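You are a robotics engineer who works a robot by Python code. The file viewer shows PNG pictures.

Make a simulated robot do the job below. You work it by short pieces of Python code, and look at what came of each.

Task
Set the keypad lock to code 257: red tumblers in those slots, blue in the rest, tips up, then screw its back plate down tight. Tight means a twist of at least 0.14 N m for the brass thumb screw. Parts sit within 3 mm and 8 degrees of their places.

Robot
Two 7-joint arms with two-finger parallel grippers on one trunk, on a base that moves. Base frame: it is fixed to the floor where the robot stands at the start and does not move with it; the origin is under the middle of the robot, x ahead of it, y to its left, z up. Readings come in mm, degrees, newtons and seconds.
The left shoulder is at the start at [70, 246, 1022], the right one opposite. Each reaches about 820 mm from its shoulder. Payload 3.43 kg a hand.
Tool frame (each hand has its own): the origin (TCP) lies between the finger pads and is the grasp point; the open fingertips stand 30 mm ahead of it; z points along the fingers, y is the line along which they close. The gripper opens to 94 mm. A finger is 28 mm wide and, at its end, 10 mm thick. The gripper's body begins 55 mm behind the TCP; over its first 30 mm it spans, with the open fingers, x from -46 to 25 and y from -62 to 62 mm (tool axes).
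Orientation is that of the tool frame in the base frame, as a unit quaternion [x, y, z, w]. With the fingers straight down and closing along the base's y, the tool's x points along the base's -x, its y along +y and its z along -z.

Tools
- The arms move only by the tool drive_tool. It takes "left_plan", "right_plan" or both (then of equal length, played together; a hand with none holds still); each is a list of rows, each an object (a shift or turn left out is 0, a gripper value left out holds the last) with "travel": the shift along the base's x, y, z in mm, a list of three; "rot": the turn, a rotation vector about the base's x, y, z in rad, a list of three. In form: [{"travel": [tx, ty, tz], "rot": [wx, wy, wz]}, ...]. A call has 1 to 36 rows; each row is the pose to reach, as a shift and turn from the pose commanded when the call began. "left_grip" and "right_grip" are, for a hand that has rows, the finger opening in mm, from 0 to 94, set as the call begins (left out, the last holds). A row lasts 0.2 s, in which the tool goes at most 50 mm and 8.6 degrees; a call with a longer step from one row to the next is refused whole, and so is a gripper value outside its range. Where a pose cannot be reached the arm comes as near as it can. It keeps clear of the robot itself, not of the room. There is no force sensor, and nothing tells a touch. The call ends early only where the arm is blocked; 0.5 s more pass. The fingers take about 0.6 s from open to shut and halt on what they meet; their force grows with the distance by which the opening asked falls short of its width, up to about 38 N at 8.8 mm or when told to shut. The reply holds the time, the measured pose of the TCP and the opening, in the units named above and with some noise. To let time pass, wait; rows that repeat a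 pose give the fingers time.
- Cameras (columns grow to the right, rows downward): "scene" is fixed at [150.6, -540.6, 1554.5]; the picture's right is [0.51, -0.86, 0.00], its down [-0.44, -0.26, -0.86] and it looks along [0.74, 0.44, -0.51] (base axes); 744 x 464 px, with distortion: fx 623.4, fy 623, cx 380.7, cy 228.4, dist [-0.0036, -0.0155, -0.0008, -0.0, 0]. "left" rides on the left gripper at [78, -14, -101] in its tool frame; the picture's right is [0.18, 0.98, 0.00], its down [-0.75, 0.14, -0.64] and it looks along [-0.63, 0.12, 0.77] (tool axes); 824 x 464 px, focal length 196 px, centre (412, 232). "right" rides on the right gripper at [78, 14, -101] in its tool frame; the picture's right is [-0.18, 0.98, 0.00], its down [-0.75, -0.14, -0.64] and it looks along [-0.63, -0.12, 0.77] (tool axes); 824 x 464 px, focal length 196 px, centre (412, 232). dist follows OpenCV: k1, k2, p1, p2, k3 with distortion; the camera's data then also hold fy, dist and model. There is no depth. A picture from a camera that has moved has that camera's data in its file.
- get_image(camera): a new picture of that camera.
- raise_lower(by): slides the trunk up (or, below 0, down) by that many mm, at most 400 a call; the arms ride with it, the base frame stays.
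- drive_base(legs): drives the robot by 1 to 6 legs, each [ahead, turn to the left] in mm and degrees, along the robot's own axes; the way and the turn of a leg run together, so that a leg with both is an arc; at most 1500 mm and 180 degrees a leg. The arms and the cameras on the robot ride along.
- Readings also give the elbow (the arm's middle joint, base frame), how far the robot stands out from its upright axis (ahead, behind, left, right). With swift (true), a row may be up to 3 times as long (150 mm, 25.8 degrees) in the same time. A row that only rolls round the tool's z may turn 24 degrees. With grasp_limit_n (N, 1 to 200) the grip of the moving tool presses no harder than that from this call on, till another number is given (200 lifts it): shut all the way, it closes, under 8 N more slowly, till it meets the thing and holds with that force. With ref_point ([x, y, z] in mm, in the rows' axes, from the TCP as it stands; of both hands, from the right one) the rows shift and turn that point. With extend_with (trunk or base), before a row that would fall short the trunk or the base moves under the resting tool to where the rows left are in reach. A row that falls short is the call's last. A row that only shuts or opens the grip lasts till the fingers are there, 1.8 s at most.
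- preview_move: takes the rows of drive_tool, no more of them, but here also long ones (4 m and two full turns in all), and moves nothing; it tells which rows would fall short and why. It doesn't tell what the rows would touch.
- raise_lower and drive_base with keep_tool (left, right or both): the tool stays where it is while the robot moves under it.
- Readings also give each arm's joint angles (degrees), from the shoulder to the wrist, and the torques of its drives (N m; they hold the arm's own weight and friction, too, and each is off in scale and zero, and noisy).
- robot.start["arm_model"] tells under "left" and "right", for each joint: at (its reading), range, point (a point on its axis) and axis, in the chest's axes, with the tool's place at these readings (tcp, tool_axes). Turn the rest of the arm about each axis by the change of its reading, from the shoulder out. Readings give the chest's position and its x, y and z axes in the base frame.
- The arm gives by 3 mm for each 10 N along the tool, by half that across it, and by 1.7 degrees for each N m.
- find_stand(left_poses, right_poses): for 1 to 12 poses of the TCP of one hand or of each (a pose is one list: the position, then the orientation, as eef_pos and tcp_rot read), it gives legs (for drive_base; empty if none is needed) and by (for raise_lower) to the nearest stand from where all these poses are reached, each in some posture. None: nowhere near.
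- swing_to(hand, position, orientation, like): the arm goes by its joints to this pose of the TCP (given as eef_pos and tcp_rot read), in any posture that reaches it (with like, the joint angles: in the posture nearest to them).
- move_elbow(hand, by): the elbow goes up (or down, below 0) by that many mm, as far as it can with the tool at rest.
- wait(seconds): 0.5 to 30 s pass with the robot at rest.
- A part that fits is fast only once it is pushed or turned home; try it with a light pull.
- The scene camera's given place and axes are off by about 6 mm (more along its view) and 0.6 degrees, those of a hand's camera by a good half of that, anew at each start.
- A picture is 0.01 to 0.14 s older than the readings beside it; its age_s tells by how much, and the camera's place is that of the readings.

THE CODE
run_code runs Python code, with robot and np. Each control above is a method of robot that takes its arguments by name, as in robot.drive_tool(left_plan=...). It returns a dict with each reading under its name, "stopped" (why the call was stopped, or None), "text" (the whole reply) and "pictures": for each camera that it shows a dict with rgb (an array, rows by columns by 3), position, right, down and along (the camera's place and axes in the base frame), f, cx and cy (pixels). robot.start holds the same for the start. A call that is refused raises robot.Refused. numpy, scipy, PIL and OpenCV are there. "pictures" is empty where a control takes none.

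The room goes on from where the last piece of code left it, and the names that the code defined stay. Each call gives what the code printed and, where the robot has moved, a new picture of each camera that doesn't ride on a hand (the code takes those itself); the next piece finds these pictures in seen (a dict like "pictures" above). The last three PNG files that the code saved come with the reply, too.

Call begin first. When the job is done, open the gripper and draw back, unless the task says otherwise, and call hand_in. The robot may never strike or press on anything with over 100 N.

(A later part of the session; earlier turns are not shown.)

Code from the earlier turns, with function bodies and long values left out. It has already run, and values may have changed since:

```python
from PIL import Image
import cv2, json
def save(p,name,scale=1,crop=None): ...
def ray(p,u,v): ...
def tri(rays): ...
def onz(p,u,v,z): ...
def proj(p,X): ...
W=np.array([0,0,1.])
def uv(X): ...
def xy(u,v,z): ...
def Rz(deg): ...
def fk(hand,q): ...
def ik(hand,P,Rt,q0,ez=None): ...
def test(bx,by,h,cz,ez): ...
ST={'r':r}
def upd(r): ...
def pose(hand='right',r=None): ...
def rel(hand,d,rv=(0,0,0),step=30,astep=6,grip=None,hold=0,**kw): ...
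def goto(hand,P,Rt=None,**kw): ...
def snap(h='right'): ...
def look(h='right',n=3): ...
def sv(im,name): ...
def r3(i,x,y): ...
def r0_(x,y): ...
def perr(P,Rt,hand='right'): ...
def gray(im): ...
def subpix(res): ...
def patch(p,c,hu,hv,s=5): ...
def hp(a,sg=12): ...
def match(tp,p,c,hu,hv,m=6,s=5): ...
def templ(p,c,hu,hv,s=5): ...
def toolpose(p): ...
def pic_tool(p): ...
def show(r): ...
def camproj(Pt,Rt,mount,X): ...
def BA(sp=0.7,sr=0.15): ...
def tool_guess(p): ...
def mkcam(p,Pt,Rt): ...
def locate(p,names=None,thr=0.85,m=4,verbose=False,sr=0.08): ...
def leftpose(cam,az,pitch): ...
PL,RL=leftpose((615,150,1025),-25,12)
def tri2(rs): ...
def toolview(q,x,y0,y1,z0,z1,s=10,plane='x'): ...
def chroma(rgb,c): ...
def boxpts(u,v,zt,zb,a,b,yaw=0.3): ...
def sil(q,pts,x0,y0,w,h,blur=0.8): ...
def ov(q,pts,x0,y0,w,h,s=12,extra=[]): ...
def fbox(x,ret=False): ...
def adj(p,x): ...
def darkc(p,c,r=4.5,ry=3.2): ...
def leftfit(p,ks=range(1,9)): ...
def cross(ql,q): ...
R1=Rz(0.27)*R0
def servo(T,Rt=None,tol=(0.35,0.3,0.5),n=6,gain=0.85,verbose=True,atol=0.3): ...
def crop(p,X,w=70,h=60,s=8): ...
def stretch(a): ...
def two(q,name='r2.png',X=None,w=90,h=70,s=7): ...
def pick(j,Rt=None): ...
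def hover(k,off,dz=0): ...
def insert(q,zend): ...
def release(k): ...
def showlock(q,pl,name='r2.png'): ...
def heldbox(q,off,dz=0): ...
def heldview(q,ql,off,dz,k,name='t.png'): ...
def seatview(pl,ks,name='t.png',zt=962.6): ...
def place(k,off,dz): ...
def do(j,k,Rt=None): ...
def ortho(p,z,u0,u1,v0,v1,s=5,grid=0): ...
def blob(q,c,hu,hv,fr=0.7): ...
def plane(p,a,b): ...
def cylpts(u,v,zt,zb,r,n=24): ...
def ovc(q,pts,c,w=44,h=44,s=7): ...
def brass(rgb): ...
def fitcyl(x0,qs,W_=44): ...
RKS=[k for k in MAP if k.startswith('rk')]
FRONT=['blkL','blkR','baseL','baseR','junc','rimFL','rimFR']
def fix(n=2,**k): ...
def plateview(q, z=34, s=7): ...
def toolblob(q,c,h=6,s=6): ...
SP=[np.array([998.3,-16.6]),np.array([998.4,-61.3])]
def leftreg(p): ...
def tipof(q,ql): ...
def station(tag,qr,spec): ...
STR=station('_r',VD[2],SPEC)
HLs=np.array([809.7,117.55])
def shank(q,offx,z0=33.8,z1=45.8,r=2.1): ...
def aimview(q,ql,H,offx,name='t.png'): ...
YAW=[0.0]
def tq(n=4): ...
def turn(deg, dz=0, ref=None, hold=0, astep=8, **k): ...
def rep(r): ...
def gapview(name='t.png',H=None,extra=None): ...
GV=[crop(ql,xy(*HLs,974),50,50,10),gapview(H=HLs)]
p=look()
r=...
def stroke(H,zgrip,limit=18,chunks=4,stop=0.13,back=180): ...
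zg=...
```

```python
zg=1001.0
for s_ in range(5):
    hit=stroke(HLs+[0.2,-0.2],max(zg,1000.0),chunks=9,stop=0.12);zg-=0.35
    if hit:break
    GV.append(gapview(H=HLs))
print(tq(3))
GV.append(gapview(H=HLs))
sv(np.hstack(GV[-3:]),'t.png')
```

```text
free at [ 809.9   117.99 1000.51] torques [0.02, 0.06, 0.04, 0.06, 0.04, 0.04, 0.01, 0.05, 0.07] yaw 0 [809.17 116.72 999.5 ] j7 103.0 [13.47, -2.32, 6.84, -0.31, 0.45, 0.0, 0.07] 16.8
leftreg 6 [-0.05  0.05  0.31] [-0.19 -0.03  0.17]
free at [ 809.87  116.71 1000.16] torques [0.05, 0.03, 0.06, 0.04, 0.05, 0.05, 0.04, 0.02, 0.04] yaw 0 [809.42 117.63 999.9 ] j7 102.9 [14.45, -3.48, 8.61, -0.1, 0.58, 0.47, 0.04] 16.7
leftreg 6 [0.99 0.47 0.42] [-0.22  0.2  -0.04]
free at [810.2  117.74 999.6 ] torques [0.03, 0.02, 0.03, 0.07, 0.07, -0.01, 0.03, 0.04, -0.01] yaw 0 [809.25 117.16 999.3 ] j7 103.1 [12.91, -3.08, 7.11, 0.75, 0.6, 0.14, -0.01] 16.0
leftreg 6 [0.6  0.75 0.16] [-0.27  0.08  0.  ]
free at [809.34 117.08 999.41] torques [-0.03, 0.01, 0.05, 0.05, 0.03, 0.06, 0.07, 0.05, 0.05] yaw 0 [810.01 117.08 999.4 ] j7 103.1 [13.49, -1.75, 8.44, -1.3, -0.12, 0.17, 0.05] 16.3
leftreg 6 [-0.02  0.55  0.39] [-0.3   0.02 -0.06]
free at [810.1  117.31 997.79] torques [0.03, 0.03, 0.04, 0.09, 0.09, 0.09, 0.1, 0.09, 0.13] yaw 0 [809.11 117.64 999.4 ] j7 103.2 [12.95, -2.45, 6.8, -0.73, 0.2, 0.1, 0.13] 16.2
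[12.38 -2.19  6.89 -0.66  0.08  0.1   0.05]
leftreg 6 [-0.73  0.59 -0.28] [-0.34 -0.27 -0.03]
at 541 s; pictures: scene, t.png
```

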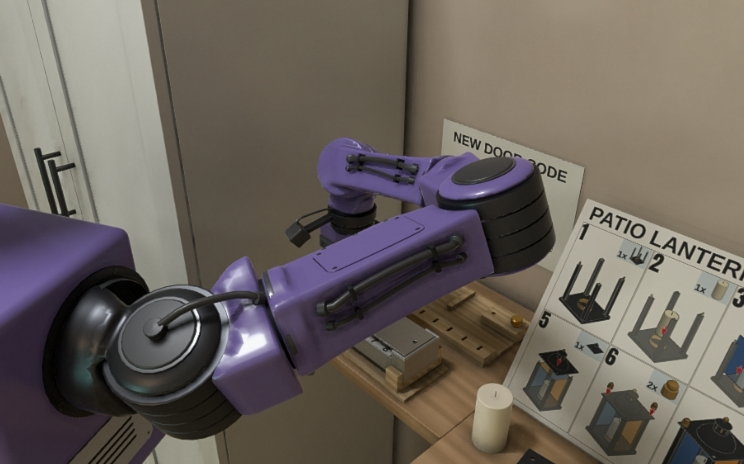

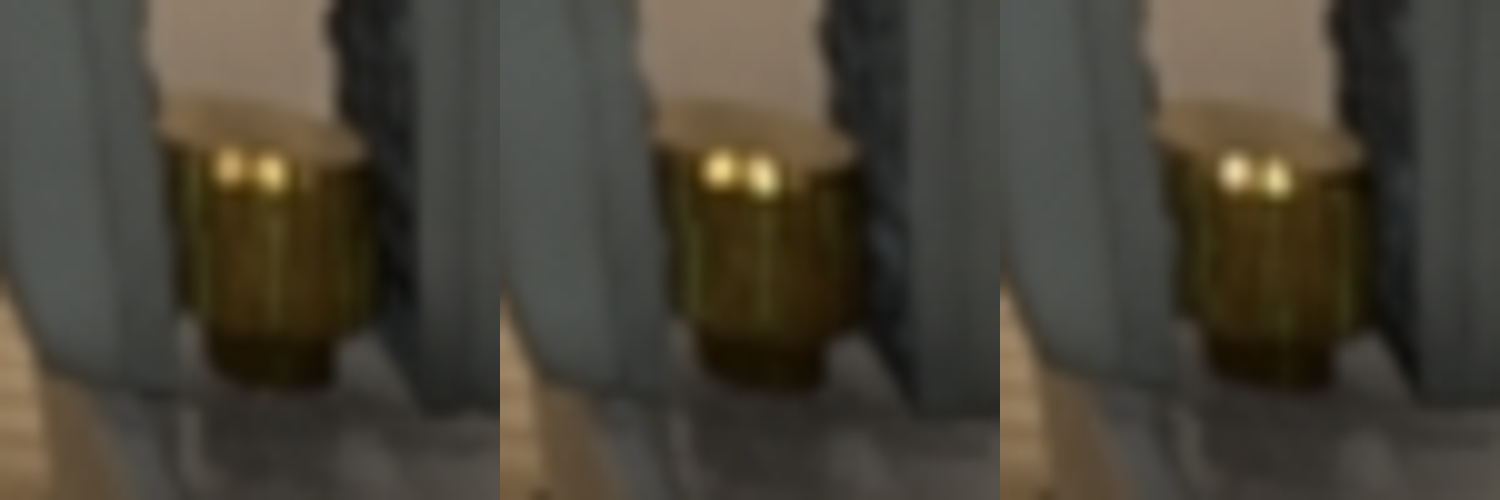

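```python
rel('right',[0,0,1.0],hold=1);r=rel('right',[0,0,0],grip=28,hold=2)
q=fix();t=uv(q['P']);print(t);e=np.r_[HLs+[0.2,-0.2],999.0]-t
if np.abs(e).max()>0.4: rel('right',xy(*(0.7*e)),hold=1)
r=turn(-120,hold=1)
# the wrist's own friction, turning clockwise with open fingers
T0=[turn(5)['right_joint torques'][6] for i in range(6)];print('free',T0,np.mean(T0))
r=rel('right',[0,0,0],grip=0,hold=4,grasp_limit_n=30);rep(r)
for i in range(9):
    r=turn(8);rep(r)
    if r['right_joint torques'][6]>0.27:break
print([upd(robot.wait(seconds=0.5))['right_joint torques'][6] for i in range(4)])
```

```text
[809.95 117.46 998.86]
free [0.02, 0.05, 0.04, 0.03, -0.05, 0.04] 0.021666666666666667
yaw 90 [ 808.96  116.03 1000.1 ] j7 18.3 [14.63, -1.25, 9.07, -0.27, -0.02, -0.14, -0.02] 16.3
yaw 82 [ 808.96  116.03 1000.1 ] j7 25.5 [14.46, -2.53, 8.71, 0.34, 0.31, 0.42, 0.1] 16.3
yaw 74 [ 808.96  116.03 1000.1 ] j7 33.0 [14.25, -1.94, 8.31, -0.13, 0.04, 0.26, 0.11] 16.3
yaw 66 [ 808.96  116.03 1000.1 ] j7 40.8 [13.96, -2.68, 8.11, 0.25, 0.36, 0.39, 0.15] 16.3
yaw 58 [ 809.02  116.16 1000.1 ] j7 48.1 [13.49, -2.76, 7.77, 0.06, 0.64, 0.49, 0.18] 16.4
yaw 50 [ 809.12  116.19 1000.1 ] j7 55.8 [15.03, -2.09, 8.24, -0.54, -0.01, 0.1, 0.19] 16.4
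yaw 42 [810.33 117.38 999.6 ] j7 63.4 [15.22, -2.26, 8.69, -1.31, 0.17, 0.25, 0.19] 16.6
yaw 34 [810.13 117.01 999.5 ] j7 71.4 [12.91, -1.85, 8.21, 0.07, 0.54, 0.21, 0.16] 16.5
yaw 26 [810.13 117.01 999.4 ] j7 79.0 [14.71, -2.9, 8.79, 0.3, 0.47, 0.46, 0.11] 16.2
yaw 18 [809.97 116.85 999.3 ] j7 86.2 [14.97, -3.23, 8.81, -0.26, 0.48, 0.5, 0.19] 16.2
[0.11, 0.07, 0.11, 0.04]
at 560 s; pictures: scene
```

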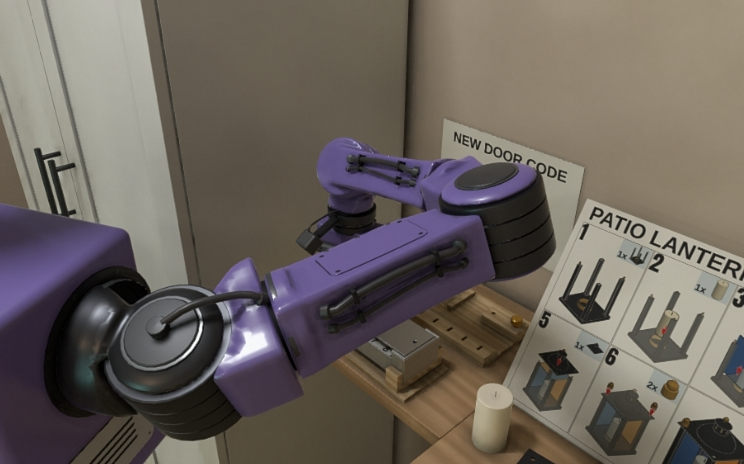

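```python
r=rel('right',[0,0,0],grip=28,hold=2)
r=turn(YAW[0],hold=1)
q=servo([809.8,117.3,998.8],R1,tol=(0.4,0.4,0.5),atol=0.6,n=4)
r=turn(-110,hold=1);rep(r)
T0=[turn(5)['right_joint torques'][6] for i in range(4)];print('free',T0,np.mean(T0))
r=rel('right',[0,0,0],grip=0,hold=4,grasp_limit_n=200);rep(r)
for i in range(11):
    r=turn(8);rep(r)
    if r['right_joint torques'][6]>0.32:break
print([upd(robot.wait(seconds=0.5))['right_joint torques'][6] for i in range(4)])
GV.append(gapview(H=HLs));sv(np.hstack(GV[-3:]),'t.png')
```

```text
servo 0 at [809.97 117.31 998.47] err [-0.17 -0.01  0.33] rot [ 0.14 -0.32 -0.13] feat 11
yaw 110 [810.58 117.25 998.  ] j7 -1.2 [14.06, -0.94, 9.3, 0.07, 0.01, -0.02, -0.02] 28.4
free [0.0, 0.03, 0.0, 0.02] 0.0125
yaw 90 [ 809.16  118.18 1000.2 ] j7 18.2 [14.81, -1.07, 9.0, -0.28, -0.17, -0.06, 0.04] 16.5
yaw 82 [ 809.18  118.08 1000.1 ] j7 25.3 [15.21, -1.75, 8.82, -0.43, 0.05, 0.06, 0.09] 16.2
yaw 74 [ 809.21  117.99 1000.1 ] j7 32.9 [15.0, -1.69, 8.62, -0.62, 0.01, 0.14, 0.19] 16.2
yaw 66 [ 809.21  117.99 1000.1 ] j7 40.8 [17.3, -1.0, 10.27, -0.87, -0.19, -0.11, 0.14] 16.2
yaw 58 [ 809.41  118.04 1000.1 ] j7 47.8 [17.48, -2.2, 10.89, -0.77, 0.33, 0.43, 0.23] 16.2
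yaw 50 [ 809.5   118.07 1000.1 ] j7 56.1 [16.16, -1.78, 9.97, -0.11, 0.49, 0.56, 0.26] 16.2
yaw 42 [ 809.53  117.98 1000.1 ] j7 63.5 [15.65, -2.15, 9.61, 0.21, 0.64, 0.5, 0.23] 16.2
yaw 34 [ 809.53  117.98 1000.2 ] j7 71.0 [15.58, -1.79, 9.41, 0.03, 0.51, 0.42, 0.2] 16.4
yaw 26 [ 809.65  117.91 1000.2 ] j7 78.9 [15.7, -2.9, 9.67, -0.33, 0.49, 0.51, 0.18] 16.4
yaw 18 [809.6 118.1 999.4] j7 86.3 [15.9, -2.86, 9.32, -0.65, 0.4, 0.26, 0.16] 16.3
yaw 10 [809.28 118.11 999.4 ] j7 93.9 [15.04, -2.41, 10.07, -1.35, 0.24, 0.35, 0.23] 16.3
yaw 2 [809.25 118.21 999.5 ] j7 101.4 [16.07, -2.79, 9.44, -0.89, 0.37, 0.53, 0.23] 16.4
[0.05, 0.02, 0.08, 0.07]
leftreg 6 [ 0.72 -0.02  0.45] [-0.15  0.13  0.03]
at 579 s; pictures: scene, t.png
```

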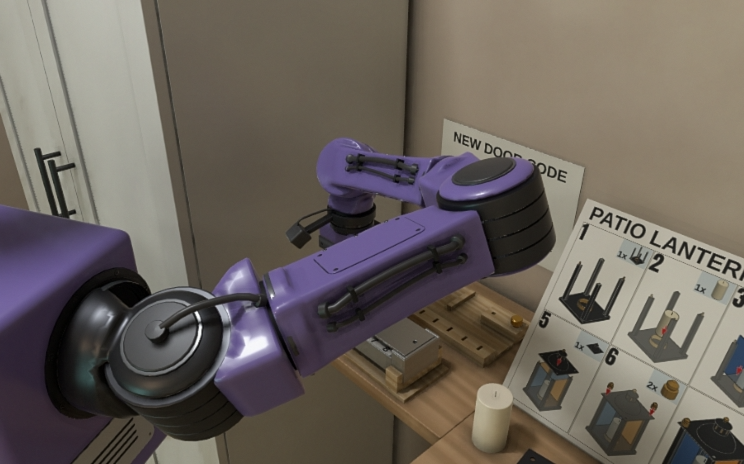

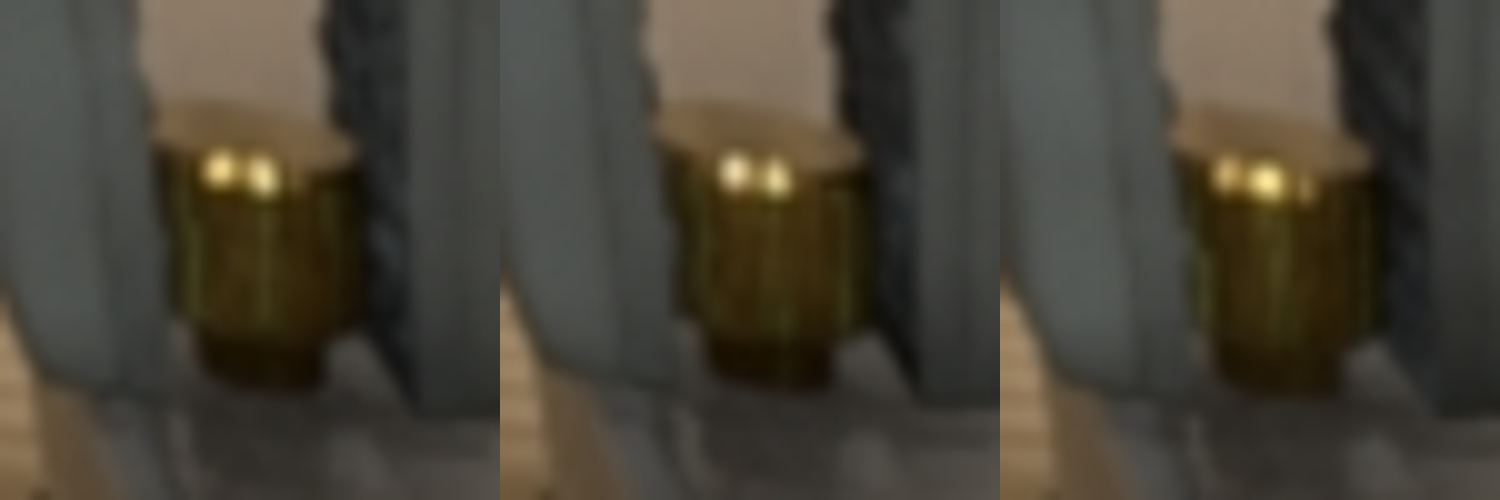

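```python
def finalstroke(H,zg=998.8,n=10,limit=200):
    r=rel('right',[0,0,0],grip=28,hold=2)
    r=turn(YAW[0],hold=1)
    q=servo([*H,zg],R1,tol=(0.4,0.4,0.5),atol=0.6,n=4)
    a=gapview(H=H)
    r=turn(-(8*n+16),hold=1)
    T0=[turn(8)['right_joint torques'][6] for i in range(2)]
    r=rel('right',[0,0,0],grip=0,hold=4,grasp_limit_n=limit);T=[]
    for i in range(n):
        r=turn(8);T.append(r['right_joint torques'][6])
        if T[-1]>0.34:break
    print('free',T0,'gripped',T,'mean',np.mean(T[2:]));rep(r)
    r=rel('right',[0,0,0],grip=28,hold=2)
    if abs(YAW[0])>1: turn(YAW[0],hold=1)
    b=gapview(H=H);return a,b
a,b=finalstroke(np.array([809.8,117.3]));sv(np.hstack([a,b]),'t.png')
```

```text
servo 4 at [809.64 117.   998.44] err [0.16 0.3  0.36] rot [-0.12  0.17 -0.  ] feat 10
leftreg 6 [0.73 0.61 0.52] [-0.21  0.19 -0.02]
free [0.01, 0.03] gripped [0.2, 0.25, 0.21, 0.17, 0.13, 0.26, 0.25, 0.15, 0.02, 0.24] mean 0.17875000000000002
yaw 0 [809.66 117.18 999.8 ] j7 103.5 [15.26, -2.12, 9.29, -1.65, 0.22, -0.03, 0.24] 16.1
leftreg 6 [ 0.14 -0.21  0.67] [-0.11  0.1   0.11]
at 599 s; pictures: scene, t.png
```

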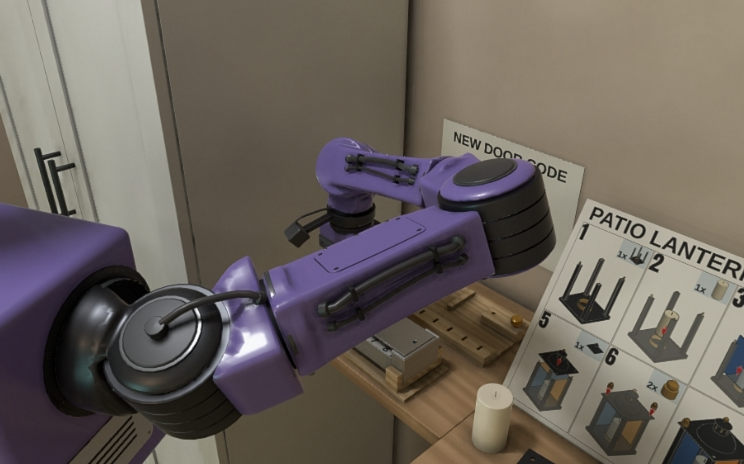

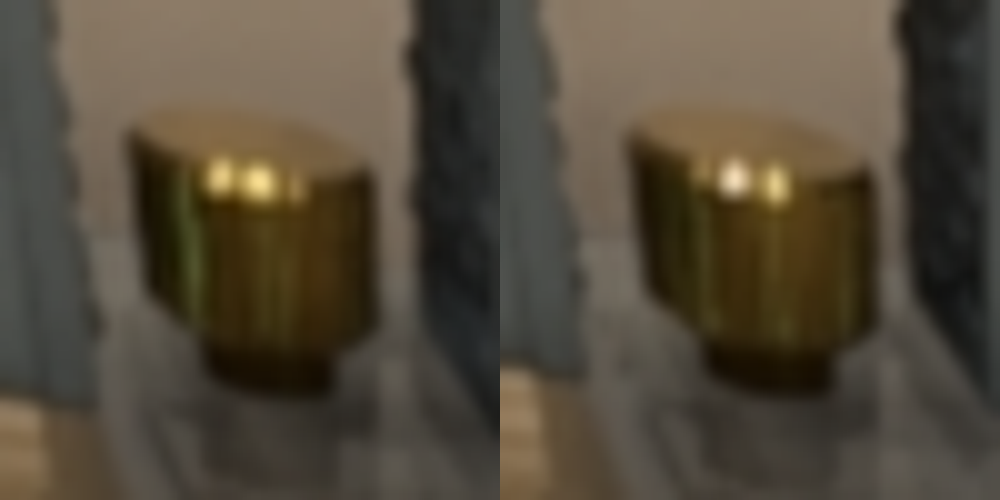

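```python
rel('right',[0,0,35],step=10);ACTIVE=RKS
goto('right',xy(900,30,1030),R1,grip=28)
goto('right',xy(975,-15,1000),R1)
goto('right',xy(998,-25,975),R1,step=10,hold=1)
def armpts():
    r=ST['r'];p,Rm,pts,axs=fk('right',r['right_joint angles']);C=np.array(r['chest axes']).T;c=np.array(r['chest position'])
    return np.array([C@a+c for a in pts]),np.array([C@a for a in axs])
pts,axs=armpts();print([uv(a) for a in pts[3:]],[uv(a) for a in axs[4:]])
ps=look('scene')
im=np.array(Image.fromarray(ps['rgb']).crop((440,120,640,340)).resize((1000,1100),Image.BICUBIC))
def pp(X): return tuple(((proj(ps,X)-[440,120])*5).astype(int))
P_=pose()[0]
for a,b in [(pts[3],pts[5]),(pts[5],P_)]: cv2.line(im,pp(a),pp(b),(0,255,0),1)
rt=xy(0.548,-0.836,0)
for dz in (0,-30,-60,30):
    for d in (30,40,50,60): cv2.circle(im,pp(pts[5]+rt*d+W*dz),2,(255,255,0),-1)
cv2.line(im,pp(xy(880,-122,910)),pp(xy(1017,-117,1163)),(255,0,0),1)
sv(im,'s.png')
# pitch the left hand up a little to see the wrist too
PL2,RL2=leftpose((570,165,1030),-28,-14)
goto('left',pose('left')[0]+xy(-45,18,0),step=15)
goto('left',PL2,RL2,step=15,hold=1);print(uv(pose('left')[0]))
pl=look('left');save(pl,'l.png',4,(300,0,620,240))
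```

```text
[array([ 720.5 , -200.57, 1241.25]), array([ 821.92, -159.08, 1222.8 ]), array([ 997.23,  -25.7 , 1166.16]), array([ 997.49,  -25.64, 1111.16])] [array([ 0.77,  0.59, -0.25]), array([ 0.78, -0.38, -0.5 ]), array([ 0.01,  0.  , -1.  ])]
[668.62  99.7  979.6 ]
at 607 s; pictures: scene, s.png, l.png
```

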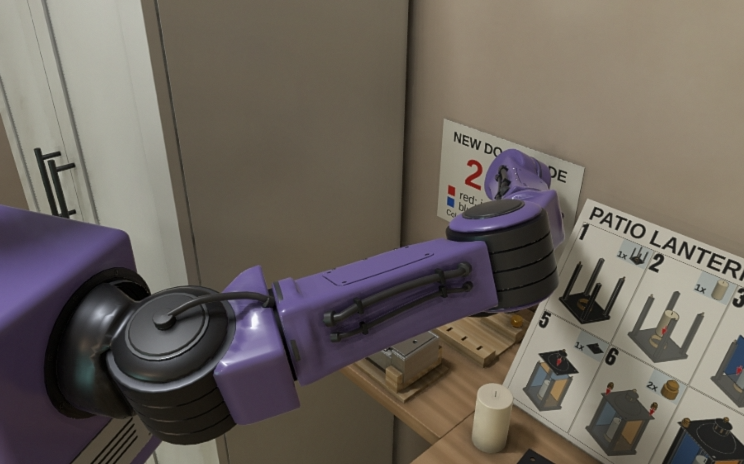

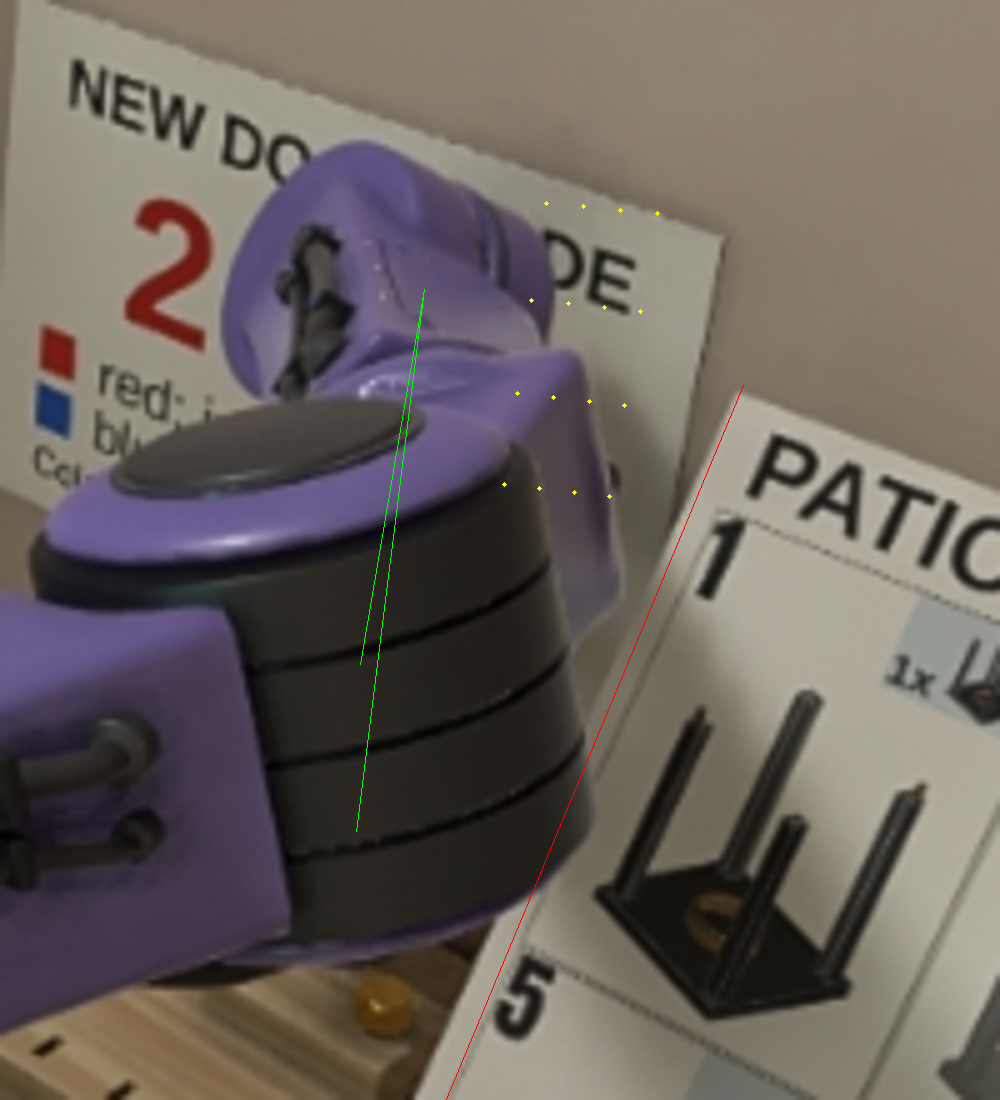

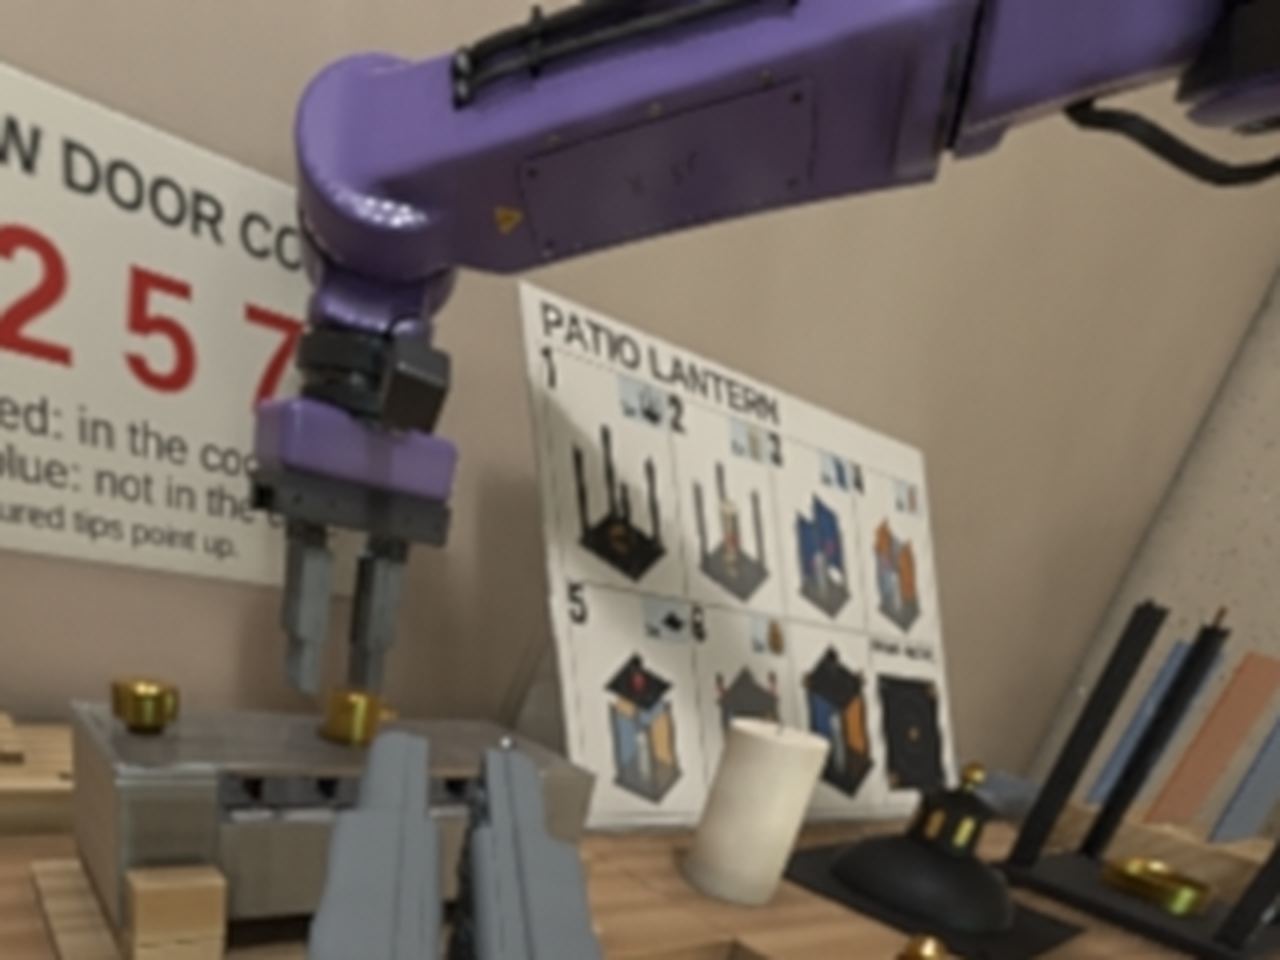

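```python
r=upd(robot.move_elbow(hand='right',by=110));print(r['right_joint angles'],uv(np.array(r['right_elbow'])),uv(pose()[0]))
def clearview():
    pts,axs=armpts();ps=look('scene');pl=look('left')
    E=np.array([xy(1017-0.55*d,-117,1163-d) for d in range(0,200,5)])
    rel_=E-pts[5];al=np.minimum(rel_@axs[4],0);print('axis5',uv(axs[4]),'axis6',uv(axs[5]),'edge to forearm axis',np.linalg.norm(rel_-al[:,None]*axs[4],axis=1).min())
    a=np.array(Image.fromarray(ps['rgb']).crop((440,80,640,340)).resize((700,910),Image.BICUBIC))
    b=np.array(Image.fromarray(pl['rgb']).crop((350,0,510,182)).resize((800,910),Image.BICUBIC))
    for X,Y in [(pts[4],pts[5]),(pts[5],pose()[0])]:
        cv2.line(b,tuple(((proj(pl,X)-[350,0])*5).astype(int)),tuple(((proj(pl,Y)-[350,0])*5).astype(int)),(0,255,0),1)
    sv(np.hstack([a,b]),'s.png')
goto('right',xy(998,-42,972),R1,step=6,hold=1)
clearview()
```

```text
[124.0, 28.3, 3.8, 66.3, -4.3, -66.5, 37.2] [ 715.5  -114.19 1323.1 ] [998.51 -25.67 974.4 ]
axis5 [ 0.8   0.26 -0.55] axis6 [ 0.51 -0.7  -0.5 ] edge to forearm axis 77.68013975310976
at 610 s; pictures: scene, s.png
```

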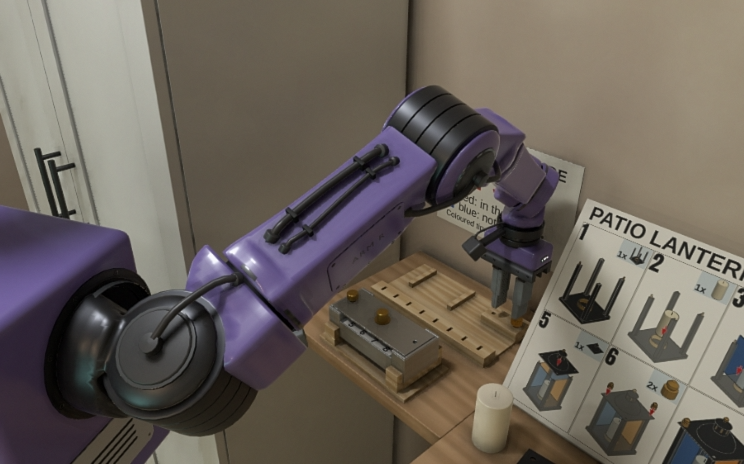

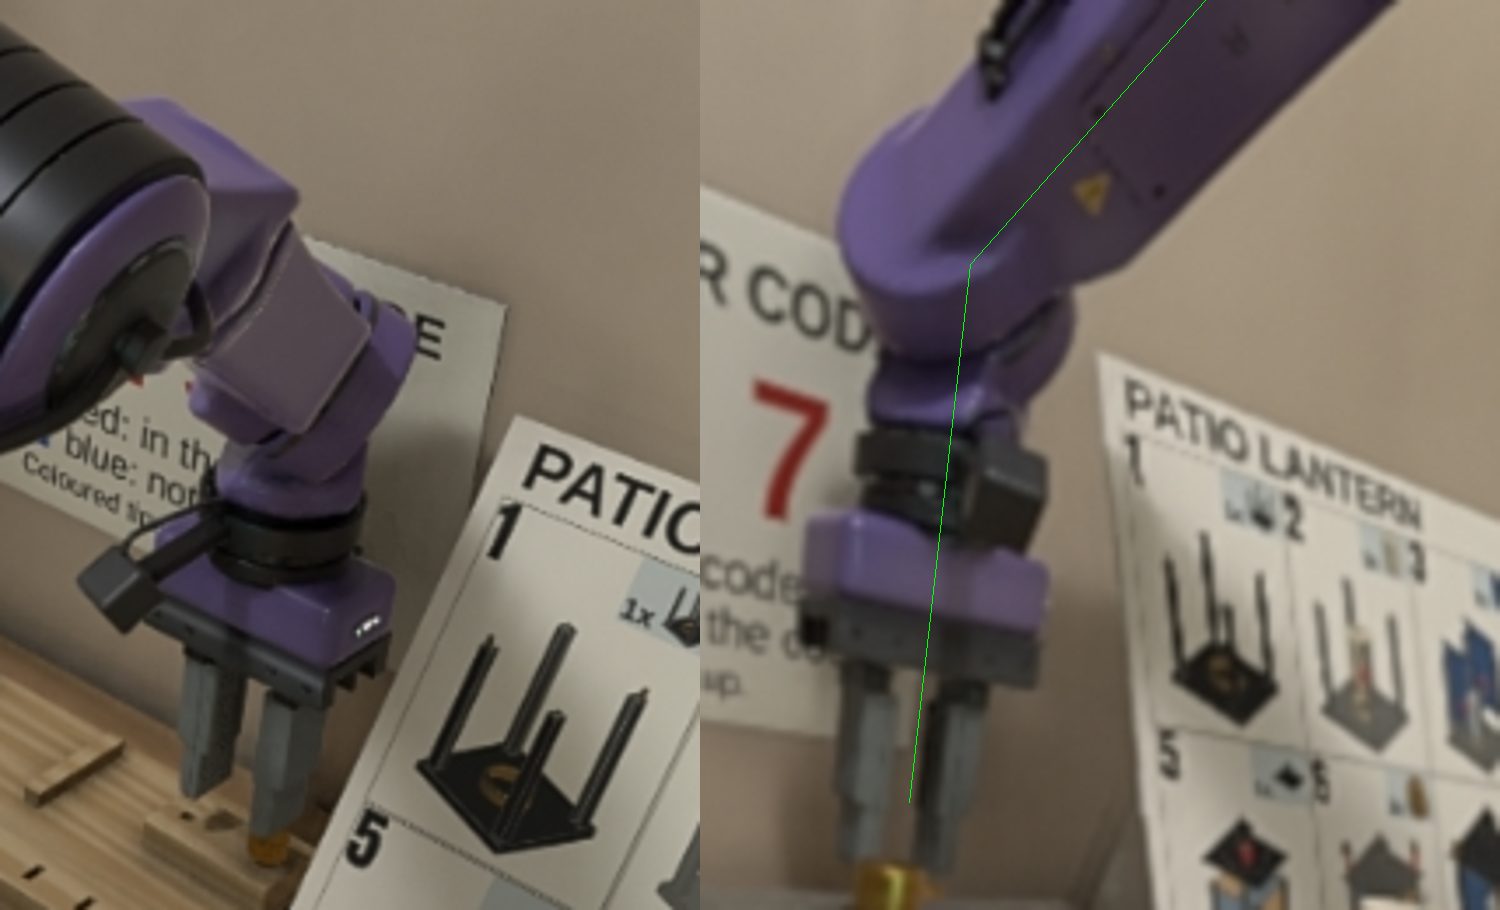

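```python
goto('right',xy(*SP[1],970),R1,step=4,hold=1)
q=servo([*SP[1],969],R1,tol=(0.8,0.6,1),atol=0.4,n=3)
sv(np.hstack([ortho(q,934,975,1025,-100,-20,10,5),cv2.resize(ovc(q,cylpts(*SP[1],934,923,9),proj(q,xy(*SP[1],930)),50,50,10),(500,500))]),'o1.png')
clearview()
```

```text
servo 2 at [997.75 -61.55 968.54] err [0.65 0.25 0.46] rot [-0.33  0.05 -0.08] feat 4
axis5 [ 0.8   0.24 -0.56] axis6 [ 0.49 -0.71 -0.5 ] edge to forearm axis 58.19423741859904
at 612 s; pictures: scene, o1.png, s.png
```

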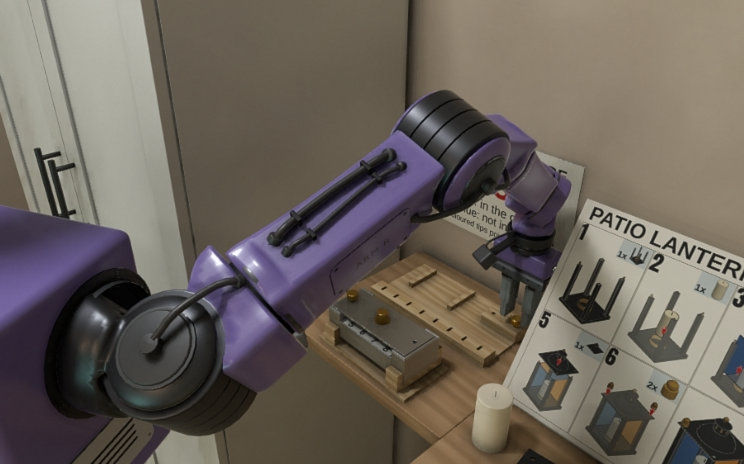

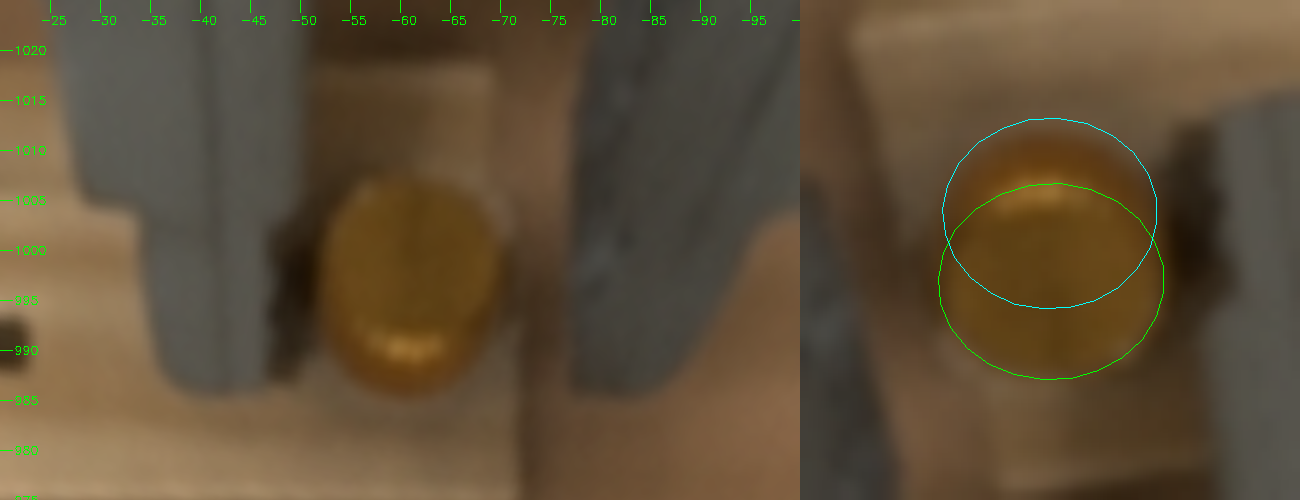

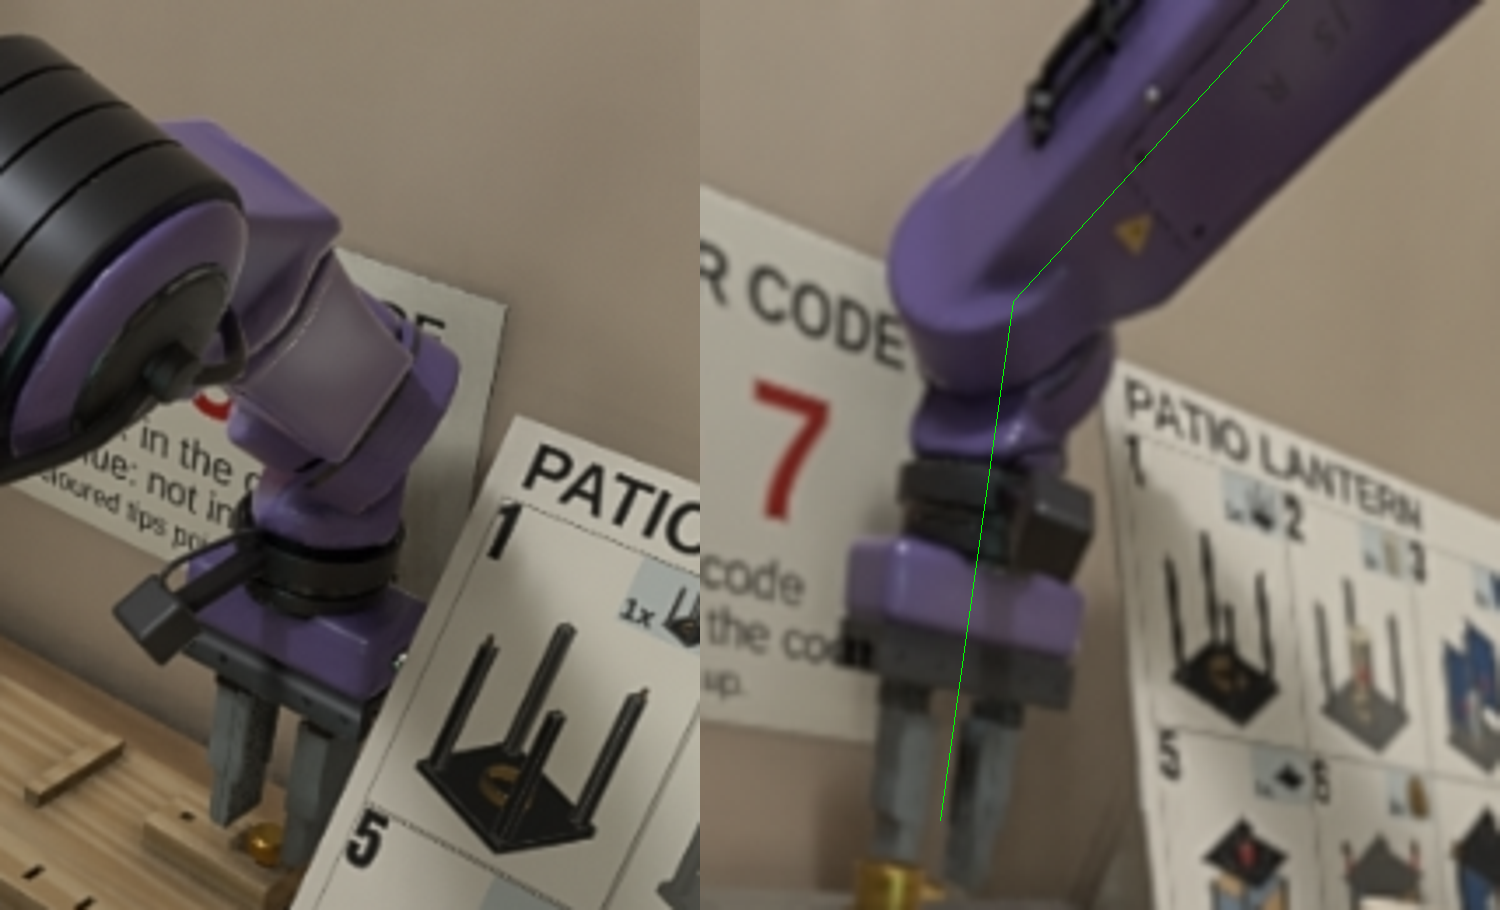

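```python
goto('right',pose()[0]-10*W,step=4)
q=servo([998.2,-61.0,955.3],R1,tol=(0.4,0.4,0.6),atol=0.4,n=6)
r=rel('right',[0,0,0],grip=0,hold=4,grasp_limit_n=25);print(r['right_grip_width'])
qs2=fix(n=3,verbose=True)
r=rel('right',[0,0,20],step=4);r=rel('right',xy(0,45,3),step=10);print(r['right_grip_width'])
goto('right',xy(960,0,1030),R1,step=20)
goto('right',xy(880,0,1032),R1)
r=upd(robot.move_elbow(hand='right',by=1285-ST['r']['right_elbow'][2]));print(r['right_joint angles'],uv(np.array(r['right_elbow'])))
# left camera back to its former place
goto('left',PL+xy(-45,18,0),RL,step=15);goto('left',PL,RL,step=15,hold=1)
goto('right',xy(760,40,1028),Rz(55)*R1,hold=2);YAW[0]=0
ACTIVE=FRONT+RKS
qb=fix(n=3,verbose=True);lb=look('left',6);lb_=leftreg(lb)
sv(np.hstack([stretch(toolview(cross(lb_,qb),0,-25,25,10,55,12,plane='y')),cv2.resize(crop(qs2,qs2['P']-26*W,70,70,9),(540,540))]),'t.png')
print(qb['Rt'].inv().apply(lb_['position']-qb['P']),ST['r']['right_grip_width'])
```

```text
servo 2 at [997.99 -61.11 955.03] err [0.21 0.11 0.27] rot [-0.13  0.33 -0.04] feat 3
16.7
fix 3 rms 0.08 [998.   -61.42 955.23] [ 0.12 -0.31  0.3 ] dev [-0.37 -2.07  0.63]
16.7
[129.8, 63.9, 44.6, 101.0, -46.9, -94.1, 85.6] [ 681.07 -263.1  1281.8 ]
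fix 5 rms 0.09 [ 760.1    40.27 1027.79] [-0.13 -0.19 55.45] dev [-0.23  0.25  0.39]
leftreg 6 [ 0.39  1.16 -0.94] [-0.04 -0.23 -0.32]
[ -9.02 183.52   2.85] 16.7
at 629 s; pictures: scene, t.png
```

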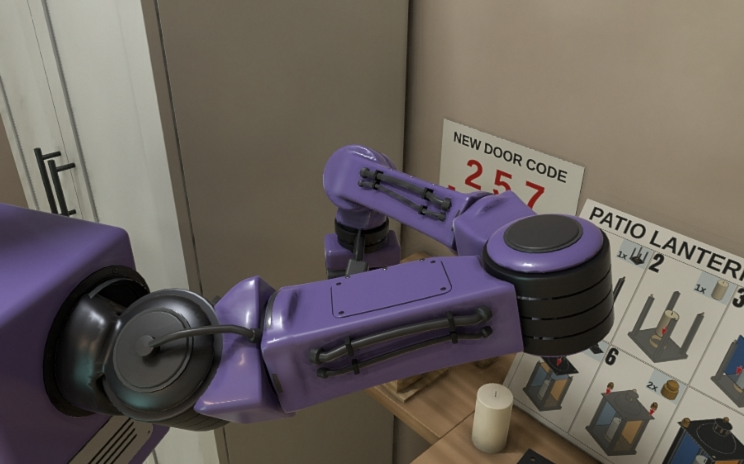

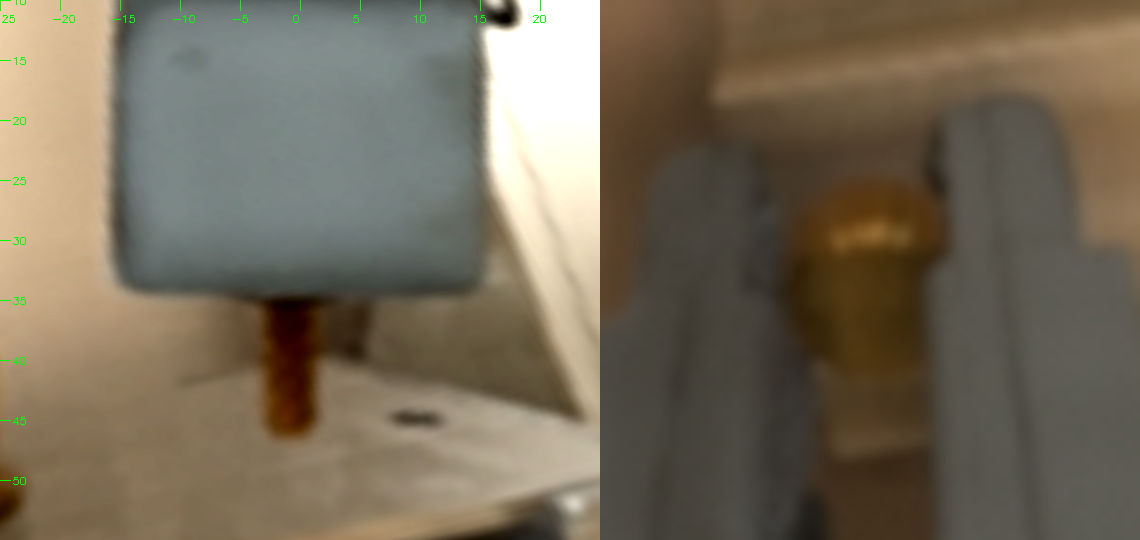

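```python
ACTIVE=STR+RKS
HRs=np.array([810.2,-16.45]);offx=-0.3
goto('right',xy(790,-16,1030),R1)
goto('right',xy(HRs[0]+offx,HRs[1],1021),R1,hold=1)
q=servo([HRs[0]+offx,HRs[1],1014.2],R1,tol=(0.3,0.3,0.6),atol=0.3,n=8);print(q['used'],q['rms'])
pl=look('left',5);ql=leftreg(pl)
aimview(q,ql,HRs,offx)
```

```text
servo 4 at [ 809.88  -16.51 1014.34] err [ 0.02  0.06 -0.14] rot [-0.1   0.08  0.18] feat 10
['blkL_r', 'blkR_r', 'baseL_r', 'baseR_r', 'junc_r', 'rimFL_r', 'rimFR_r', 'rk1', 'rk2', 'rk3'] 0.15287869034219476
leftreg 6 [0.99 0.69 0.04] [ 0.15  0.06 -0.29]
at 635 s; pictures: scene, t.png
```

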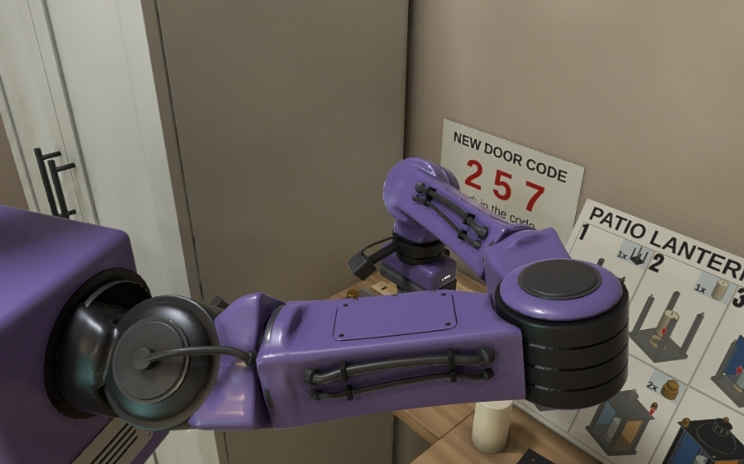

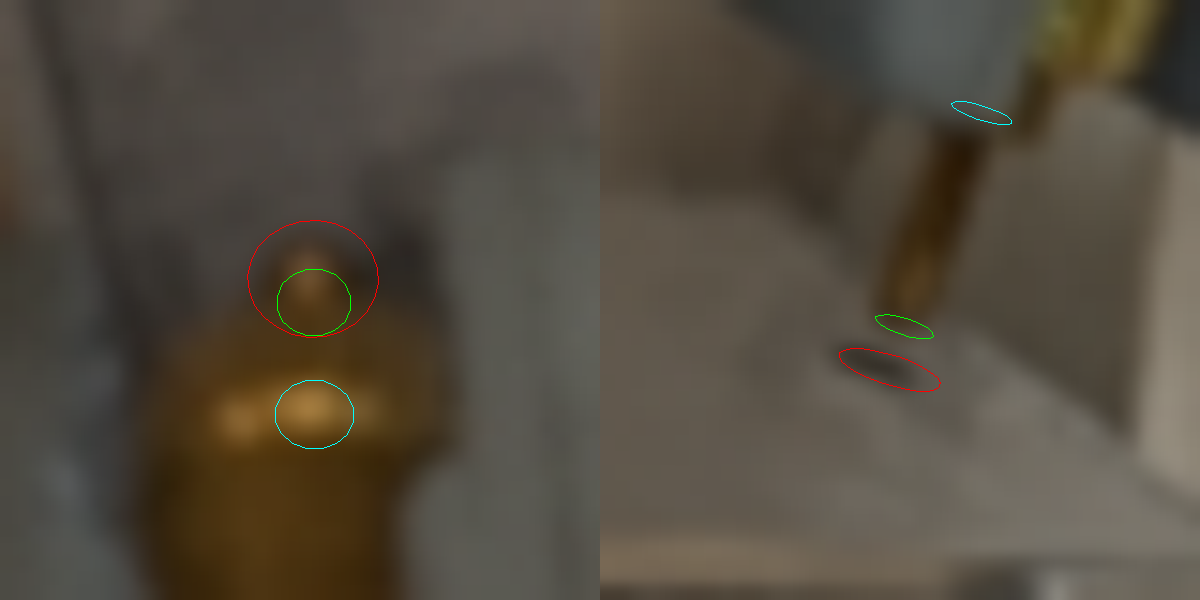

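```python
print(uv(np.array(ST['r']['right_elbow'])))
rel('right',[0,0,4],hold=1)
r=upd(robot.move_elbow(hand='right',by=1290-ST['r']['right_elbow'][2]));print(r['right_joint angles'],uv(np.array(r['right_elbow'])))
q=servo([HRs[0]+offx,HRs[1],1014.2],R1,tol=(0.3,0.3,0.6),atol=0.3,n=8)
for i in range(8):
    z0=uv(q['P'])[2]
    r=rel('right',[0,0,-1.8],step=2,hold=1);q=fix();t=uv(q['P']);print(t,round(t[2]-z0,2),r['right_joint torques'],r['right_grip_width'])
    if t[2]-z0>-0.4:break
pl=look('left',5);ql=leftreg(pl);aimview(q,ql,HRs,offx)
```

```text
[ 649.04 -307.42 1251.1 ]
[148.0, 69.8, 25.7, 118.4, -51.4, -89.9, 91.8] [ 648.83 -299.66 1288.5 ]
servo 8 at [ 809.98  -15.98 1013.81] err [-0.08 -0.47  0.39] rot [-0.07  0.05  0.14] feat 11
[ 809.24  -16.19 1012.76] -1.04 [10.06, -8.06, 8.2, -0.85, -0.03, 0.06, 0.02] 16.7
[ 809.09  -16.19 1011.85] -0.91 [8.75, -7.77, 6.97, -0.61, 0.02, 0.13, -0.02] 16.7
[ 809.07  -16.29 1011.87] 0.02 [7.97, -6.45, 6.15, -1.14, -0.17, -0.01, -0.02] 16.7
leftreg 6 [0.88 0.58 1.61] [ 0.31  0.48 -0.25]
at 643 s; pictures: scene, t.png
```

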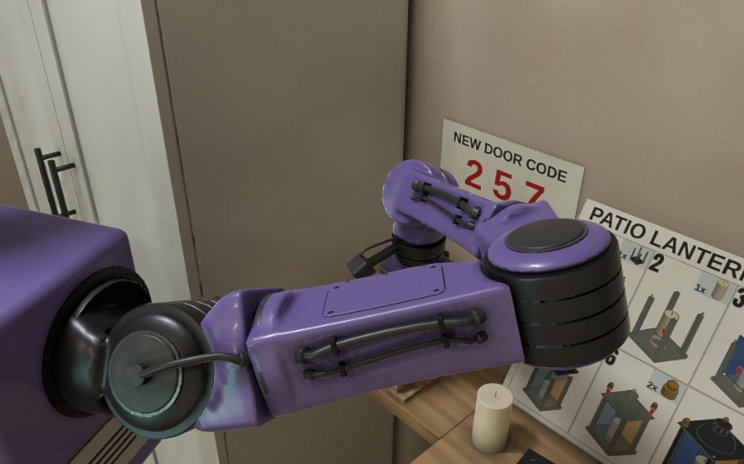

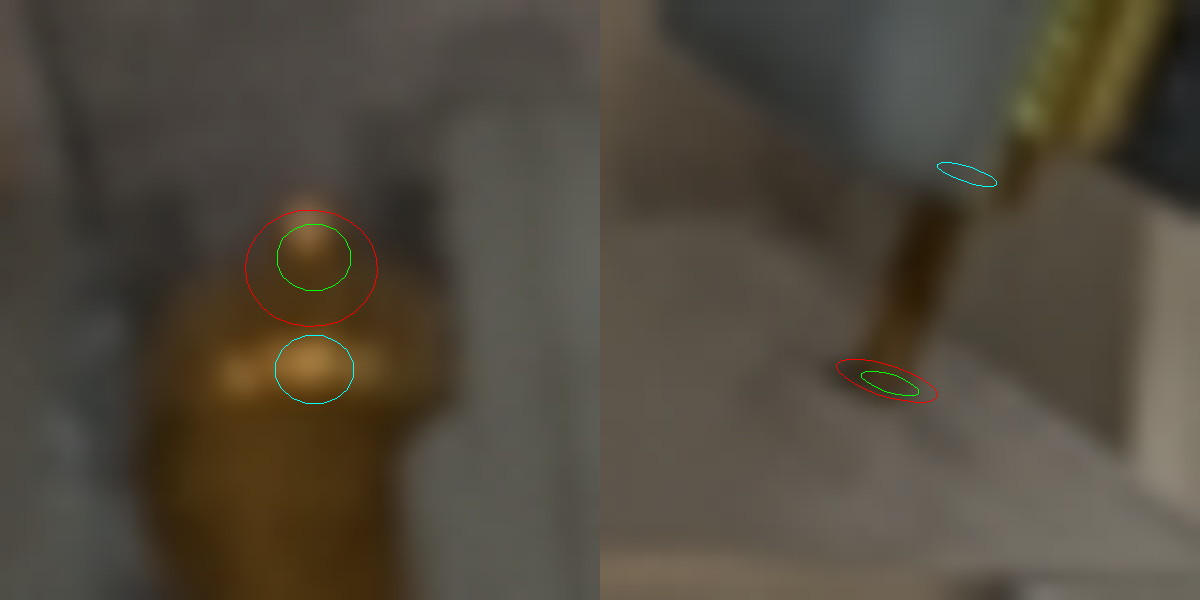

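```python
rel('right',[0,0,6],step=2,hold=1)
T=np.array([810.7,-16.3])
q=servo([*T,1013.6],R1,tol=(0.3,0.3,0.5),atol=0.4,n=8)
for i in range(9):
    z0=uv(q['P'])[2];e=(T-uv(q['P'])[:2])*(0.5 if z0>1009 else 0)
    r=rel('right',xy(*e,-1.6),step=2,hold=1);q=fix();t=uv(q['P']);print(t,round(t[2]-z0,2),r['right_joint torques'],r['right_grip_width'])
    if t[2]-z0>-0.3:break
pl=look('left',5);ql=leftreg(pl);aimview(q,ql,HRs,offx)
```

```text
servo 8 at [ 810.68  -16.52 1013.61] err [ 0.02  0.22 -0.01] rot [-0.1   0.03  0.15] feat 11
[ 811.25  -16.01 1012.27] -1.34 [10.98, -6.91, 8.08, -0.67, 0.0, -0.06, 0.0] 16.7
[ 810.78  -16.91 1011.08] -1.19 [11.04, -7.05, 8.21, -0.68, 0.0, 0.02, 0.02] 16.7
[ 810.25  -16.35 1009.74] -1.34 [9.99, -7.81, 8.6, -1.26, 0.04, 0.07, -0.04] 16.7
[ 810.48  -16.58 1008.37] -1.37 [10.11, -7.46, 8.2, -0.98, -0.04, 0.04, 0.0] 16.7
[ 810.71  -16.84 1007.02] -1.35 [10.19, -7.77, 8.38, -0.8, -0.02, 0.09, -0.03] 16.7
[ 810.96  -16.79 1004.05] -2.97 [10.56, -8.19, 8.9, -1.18, -0.07, 0.0, -0.04] 16.7
[ 810.96  -16.81 1003.97] -0.08 [9.15, -7.91, 7.86, 0.06, 0.49, 0.35, -0.05] 16.7
leftreg 5 [ 0.67 -0.37  0.74] [ 0.3   0.13 -0.16]
at 653 s; pictures: scene, t.png
```

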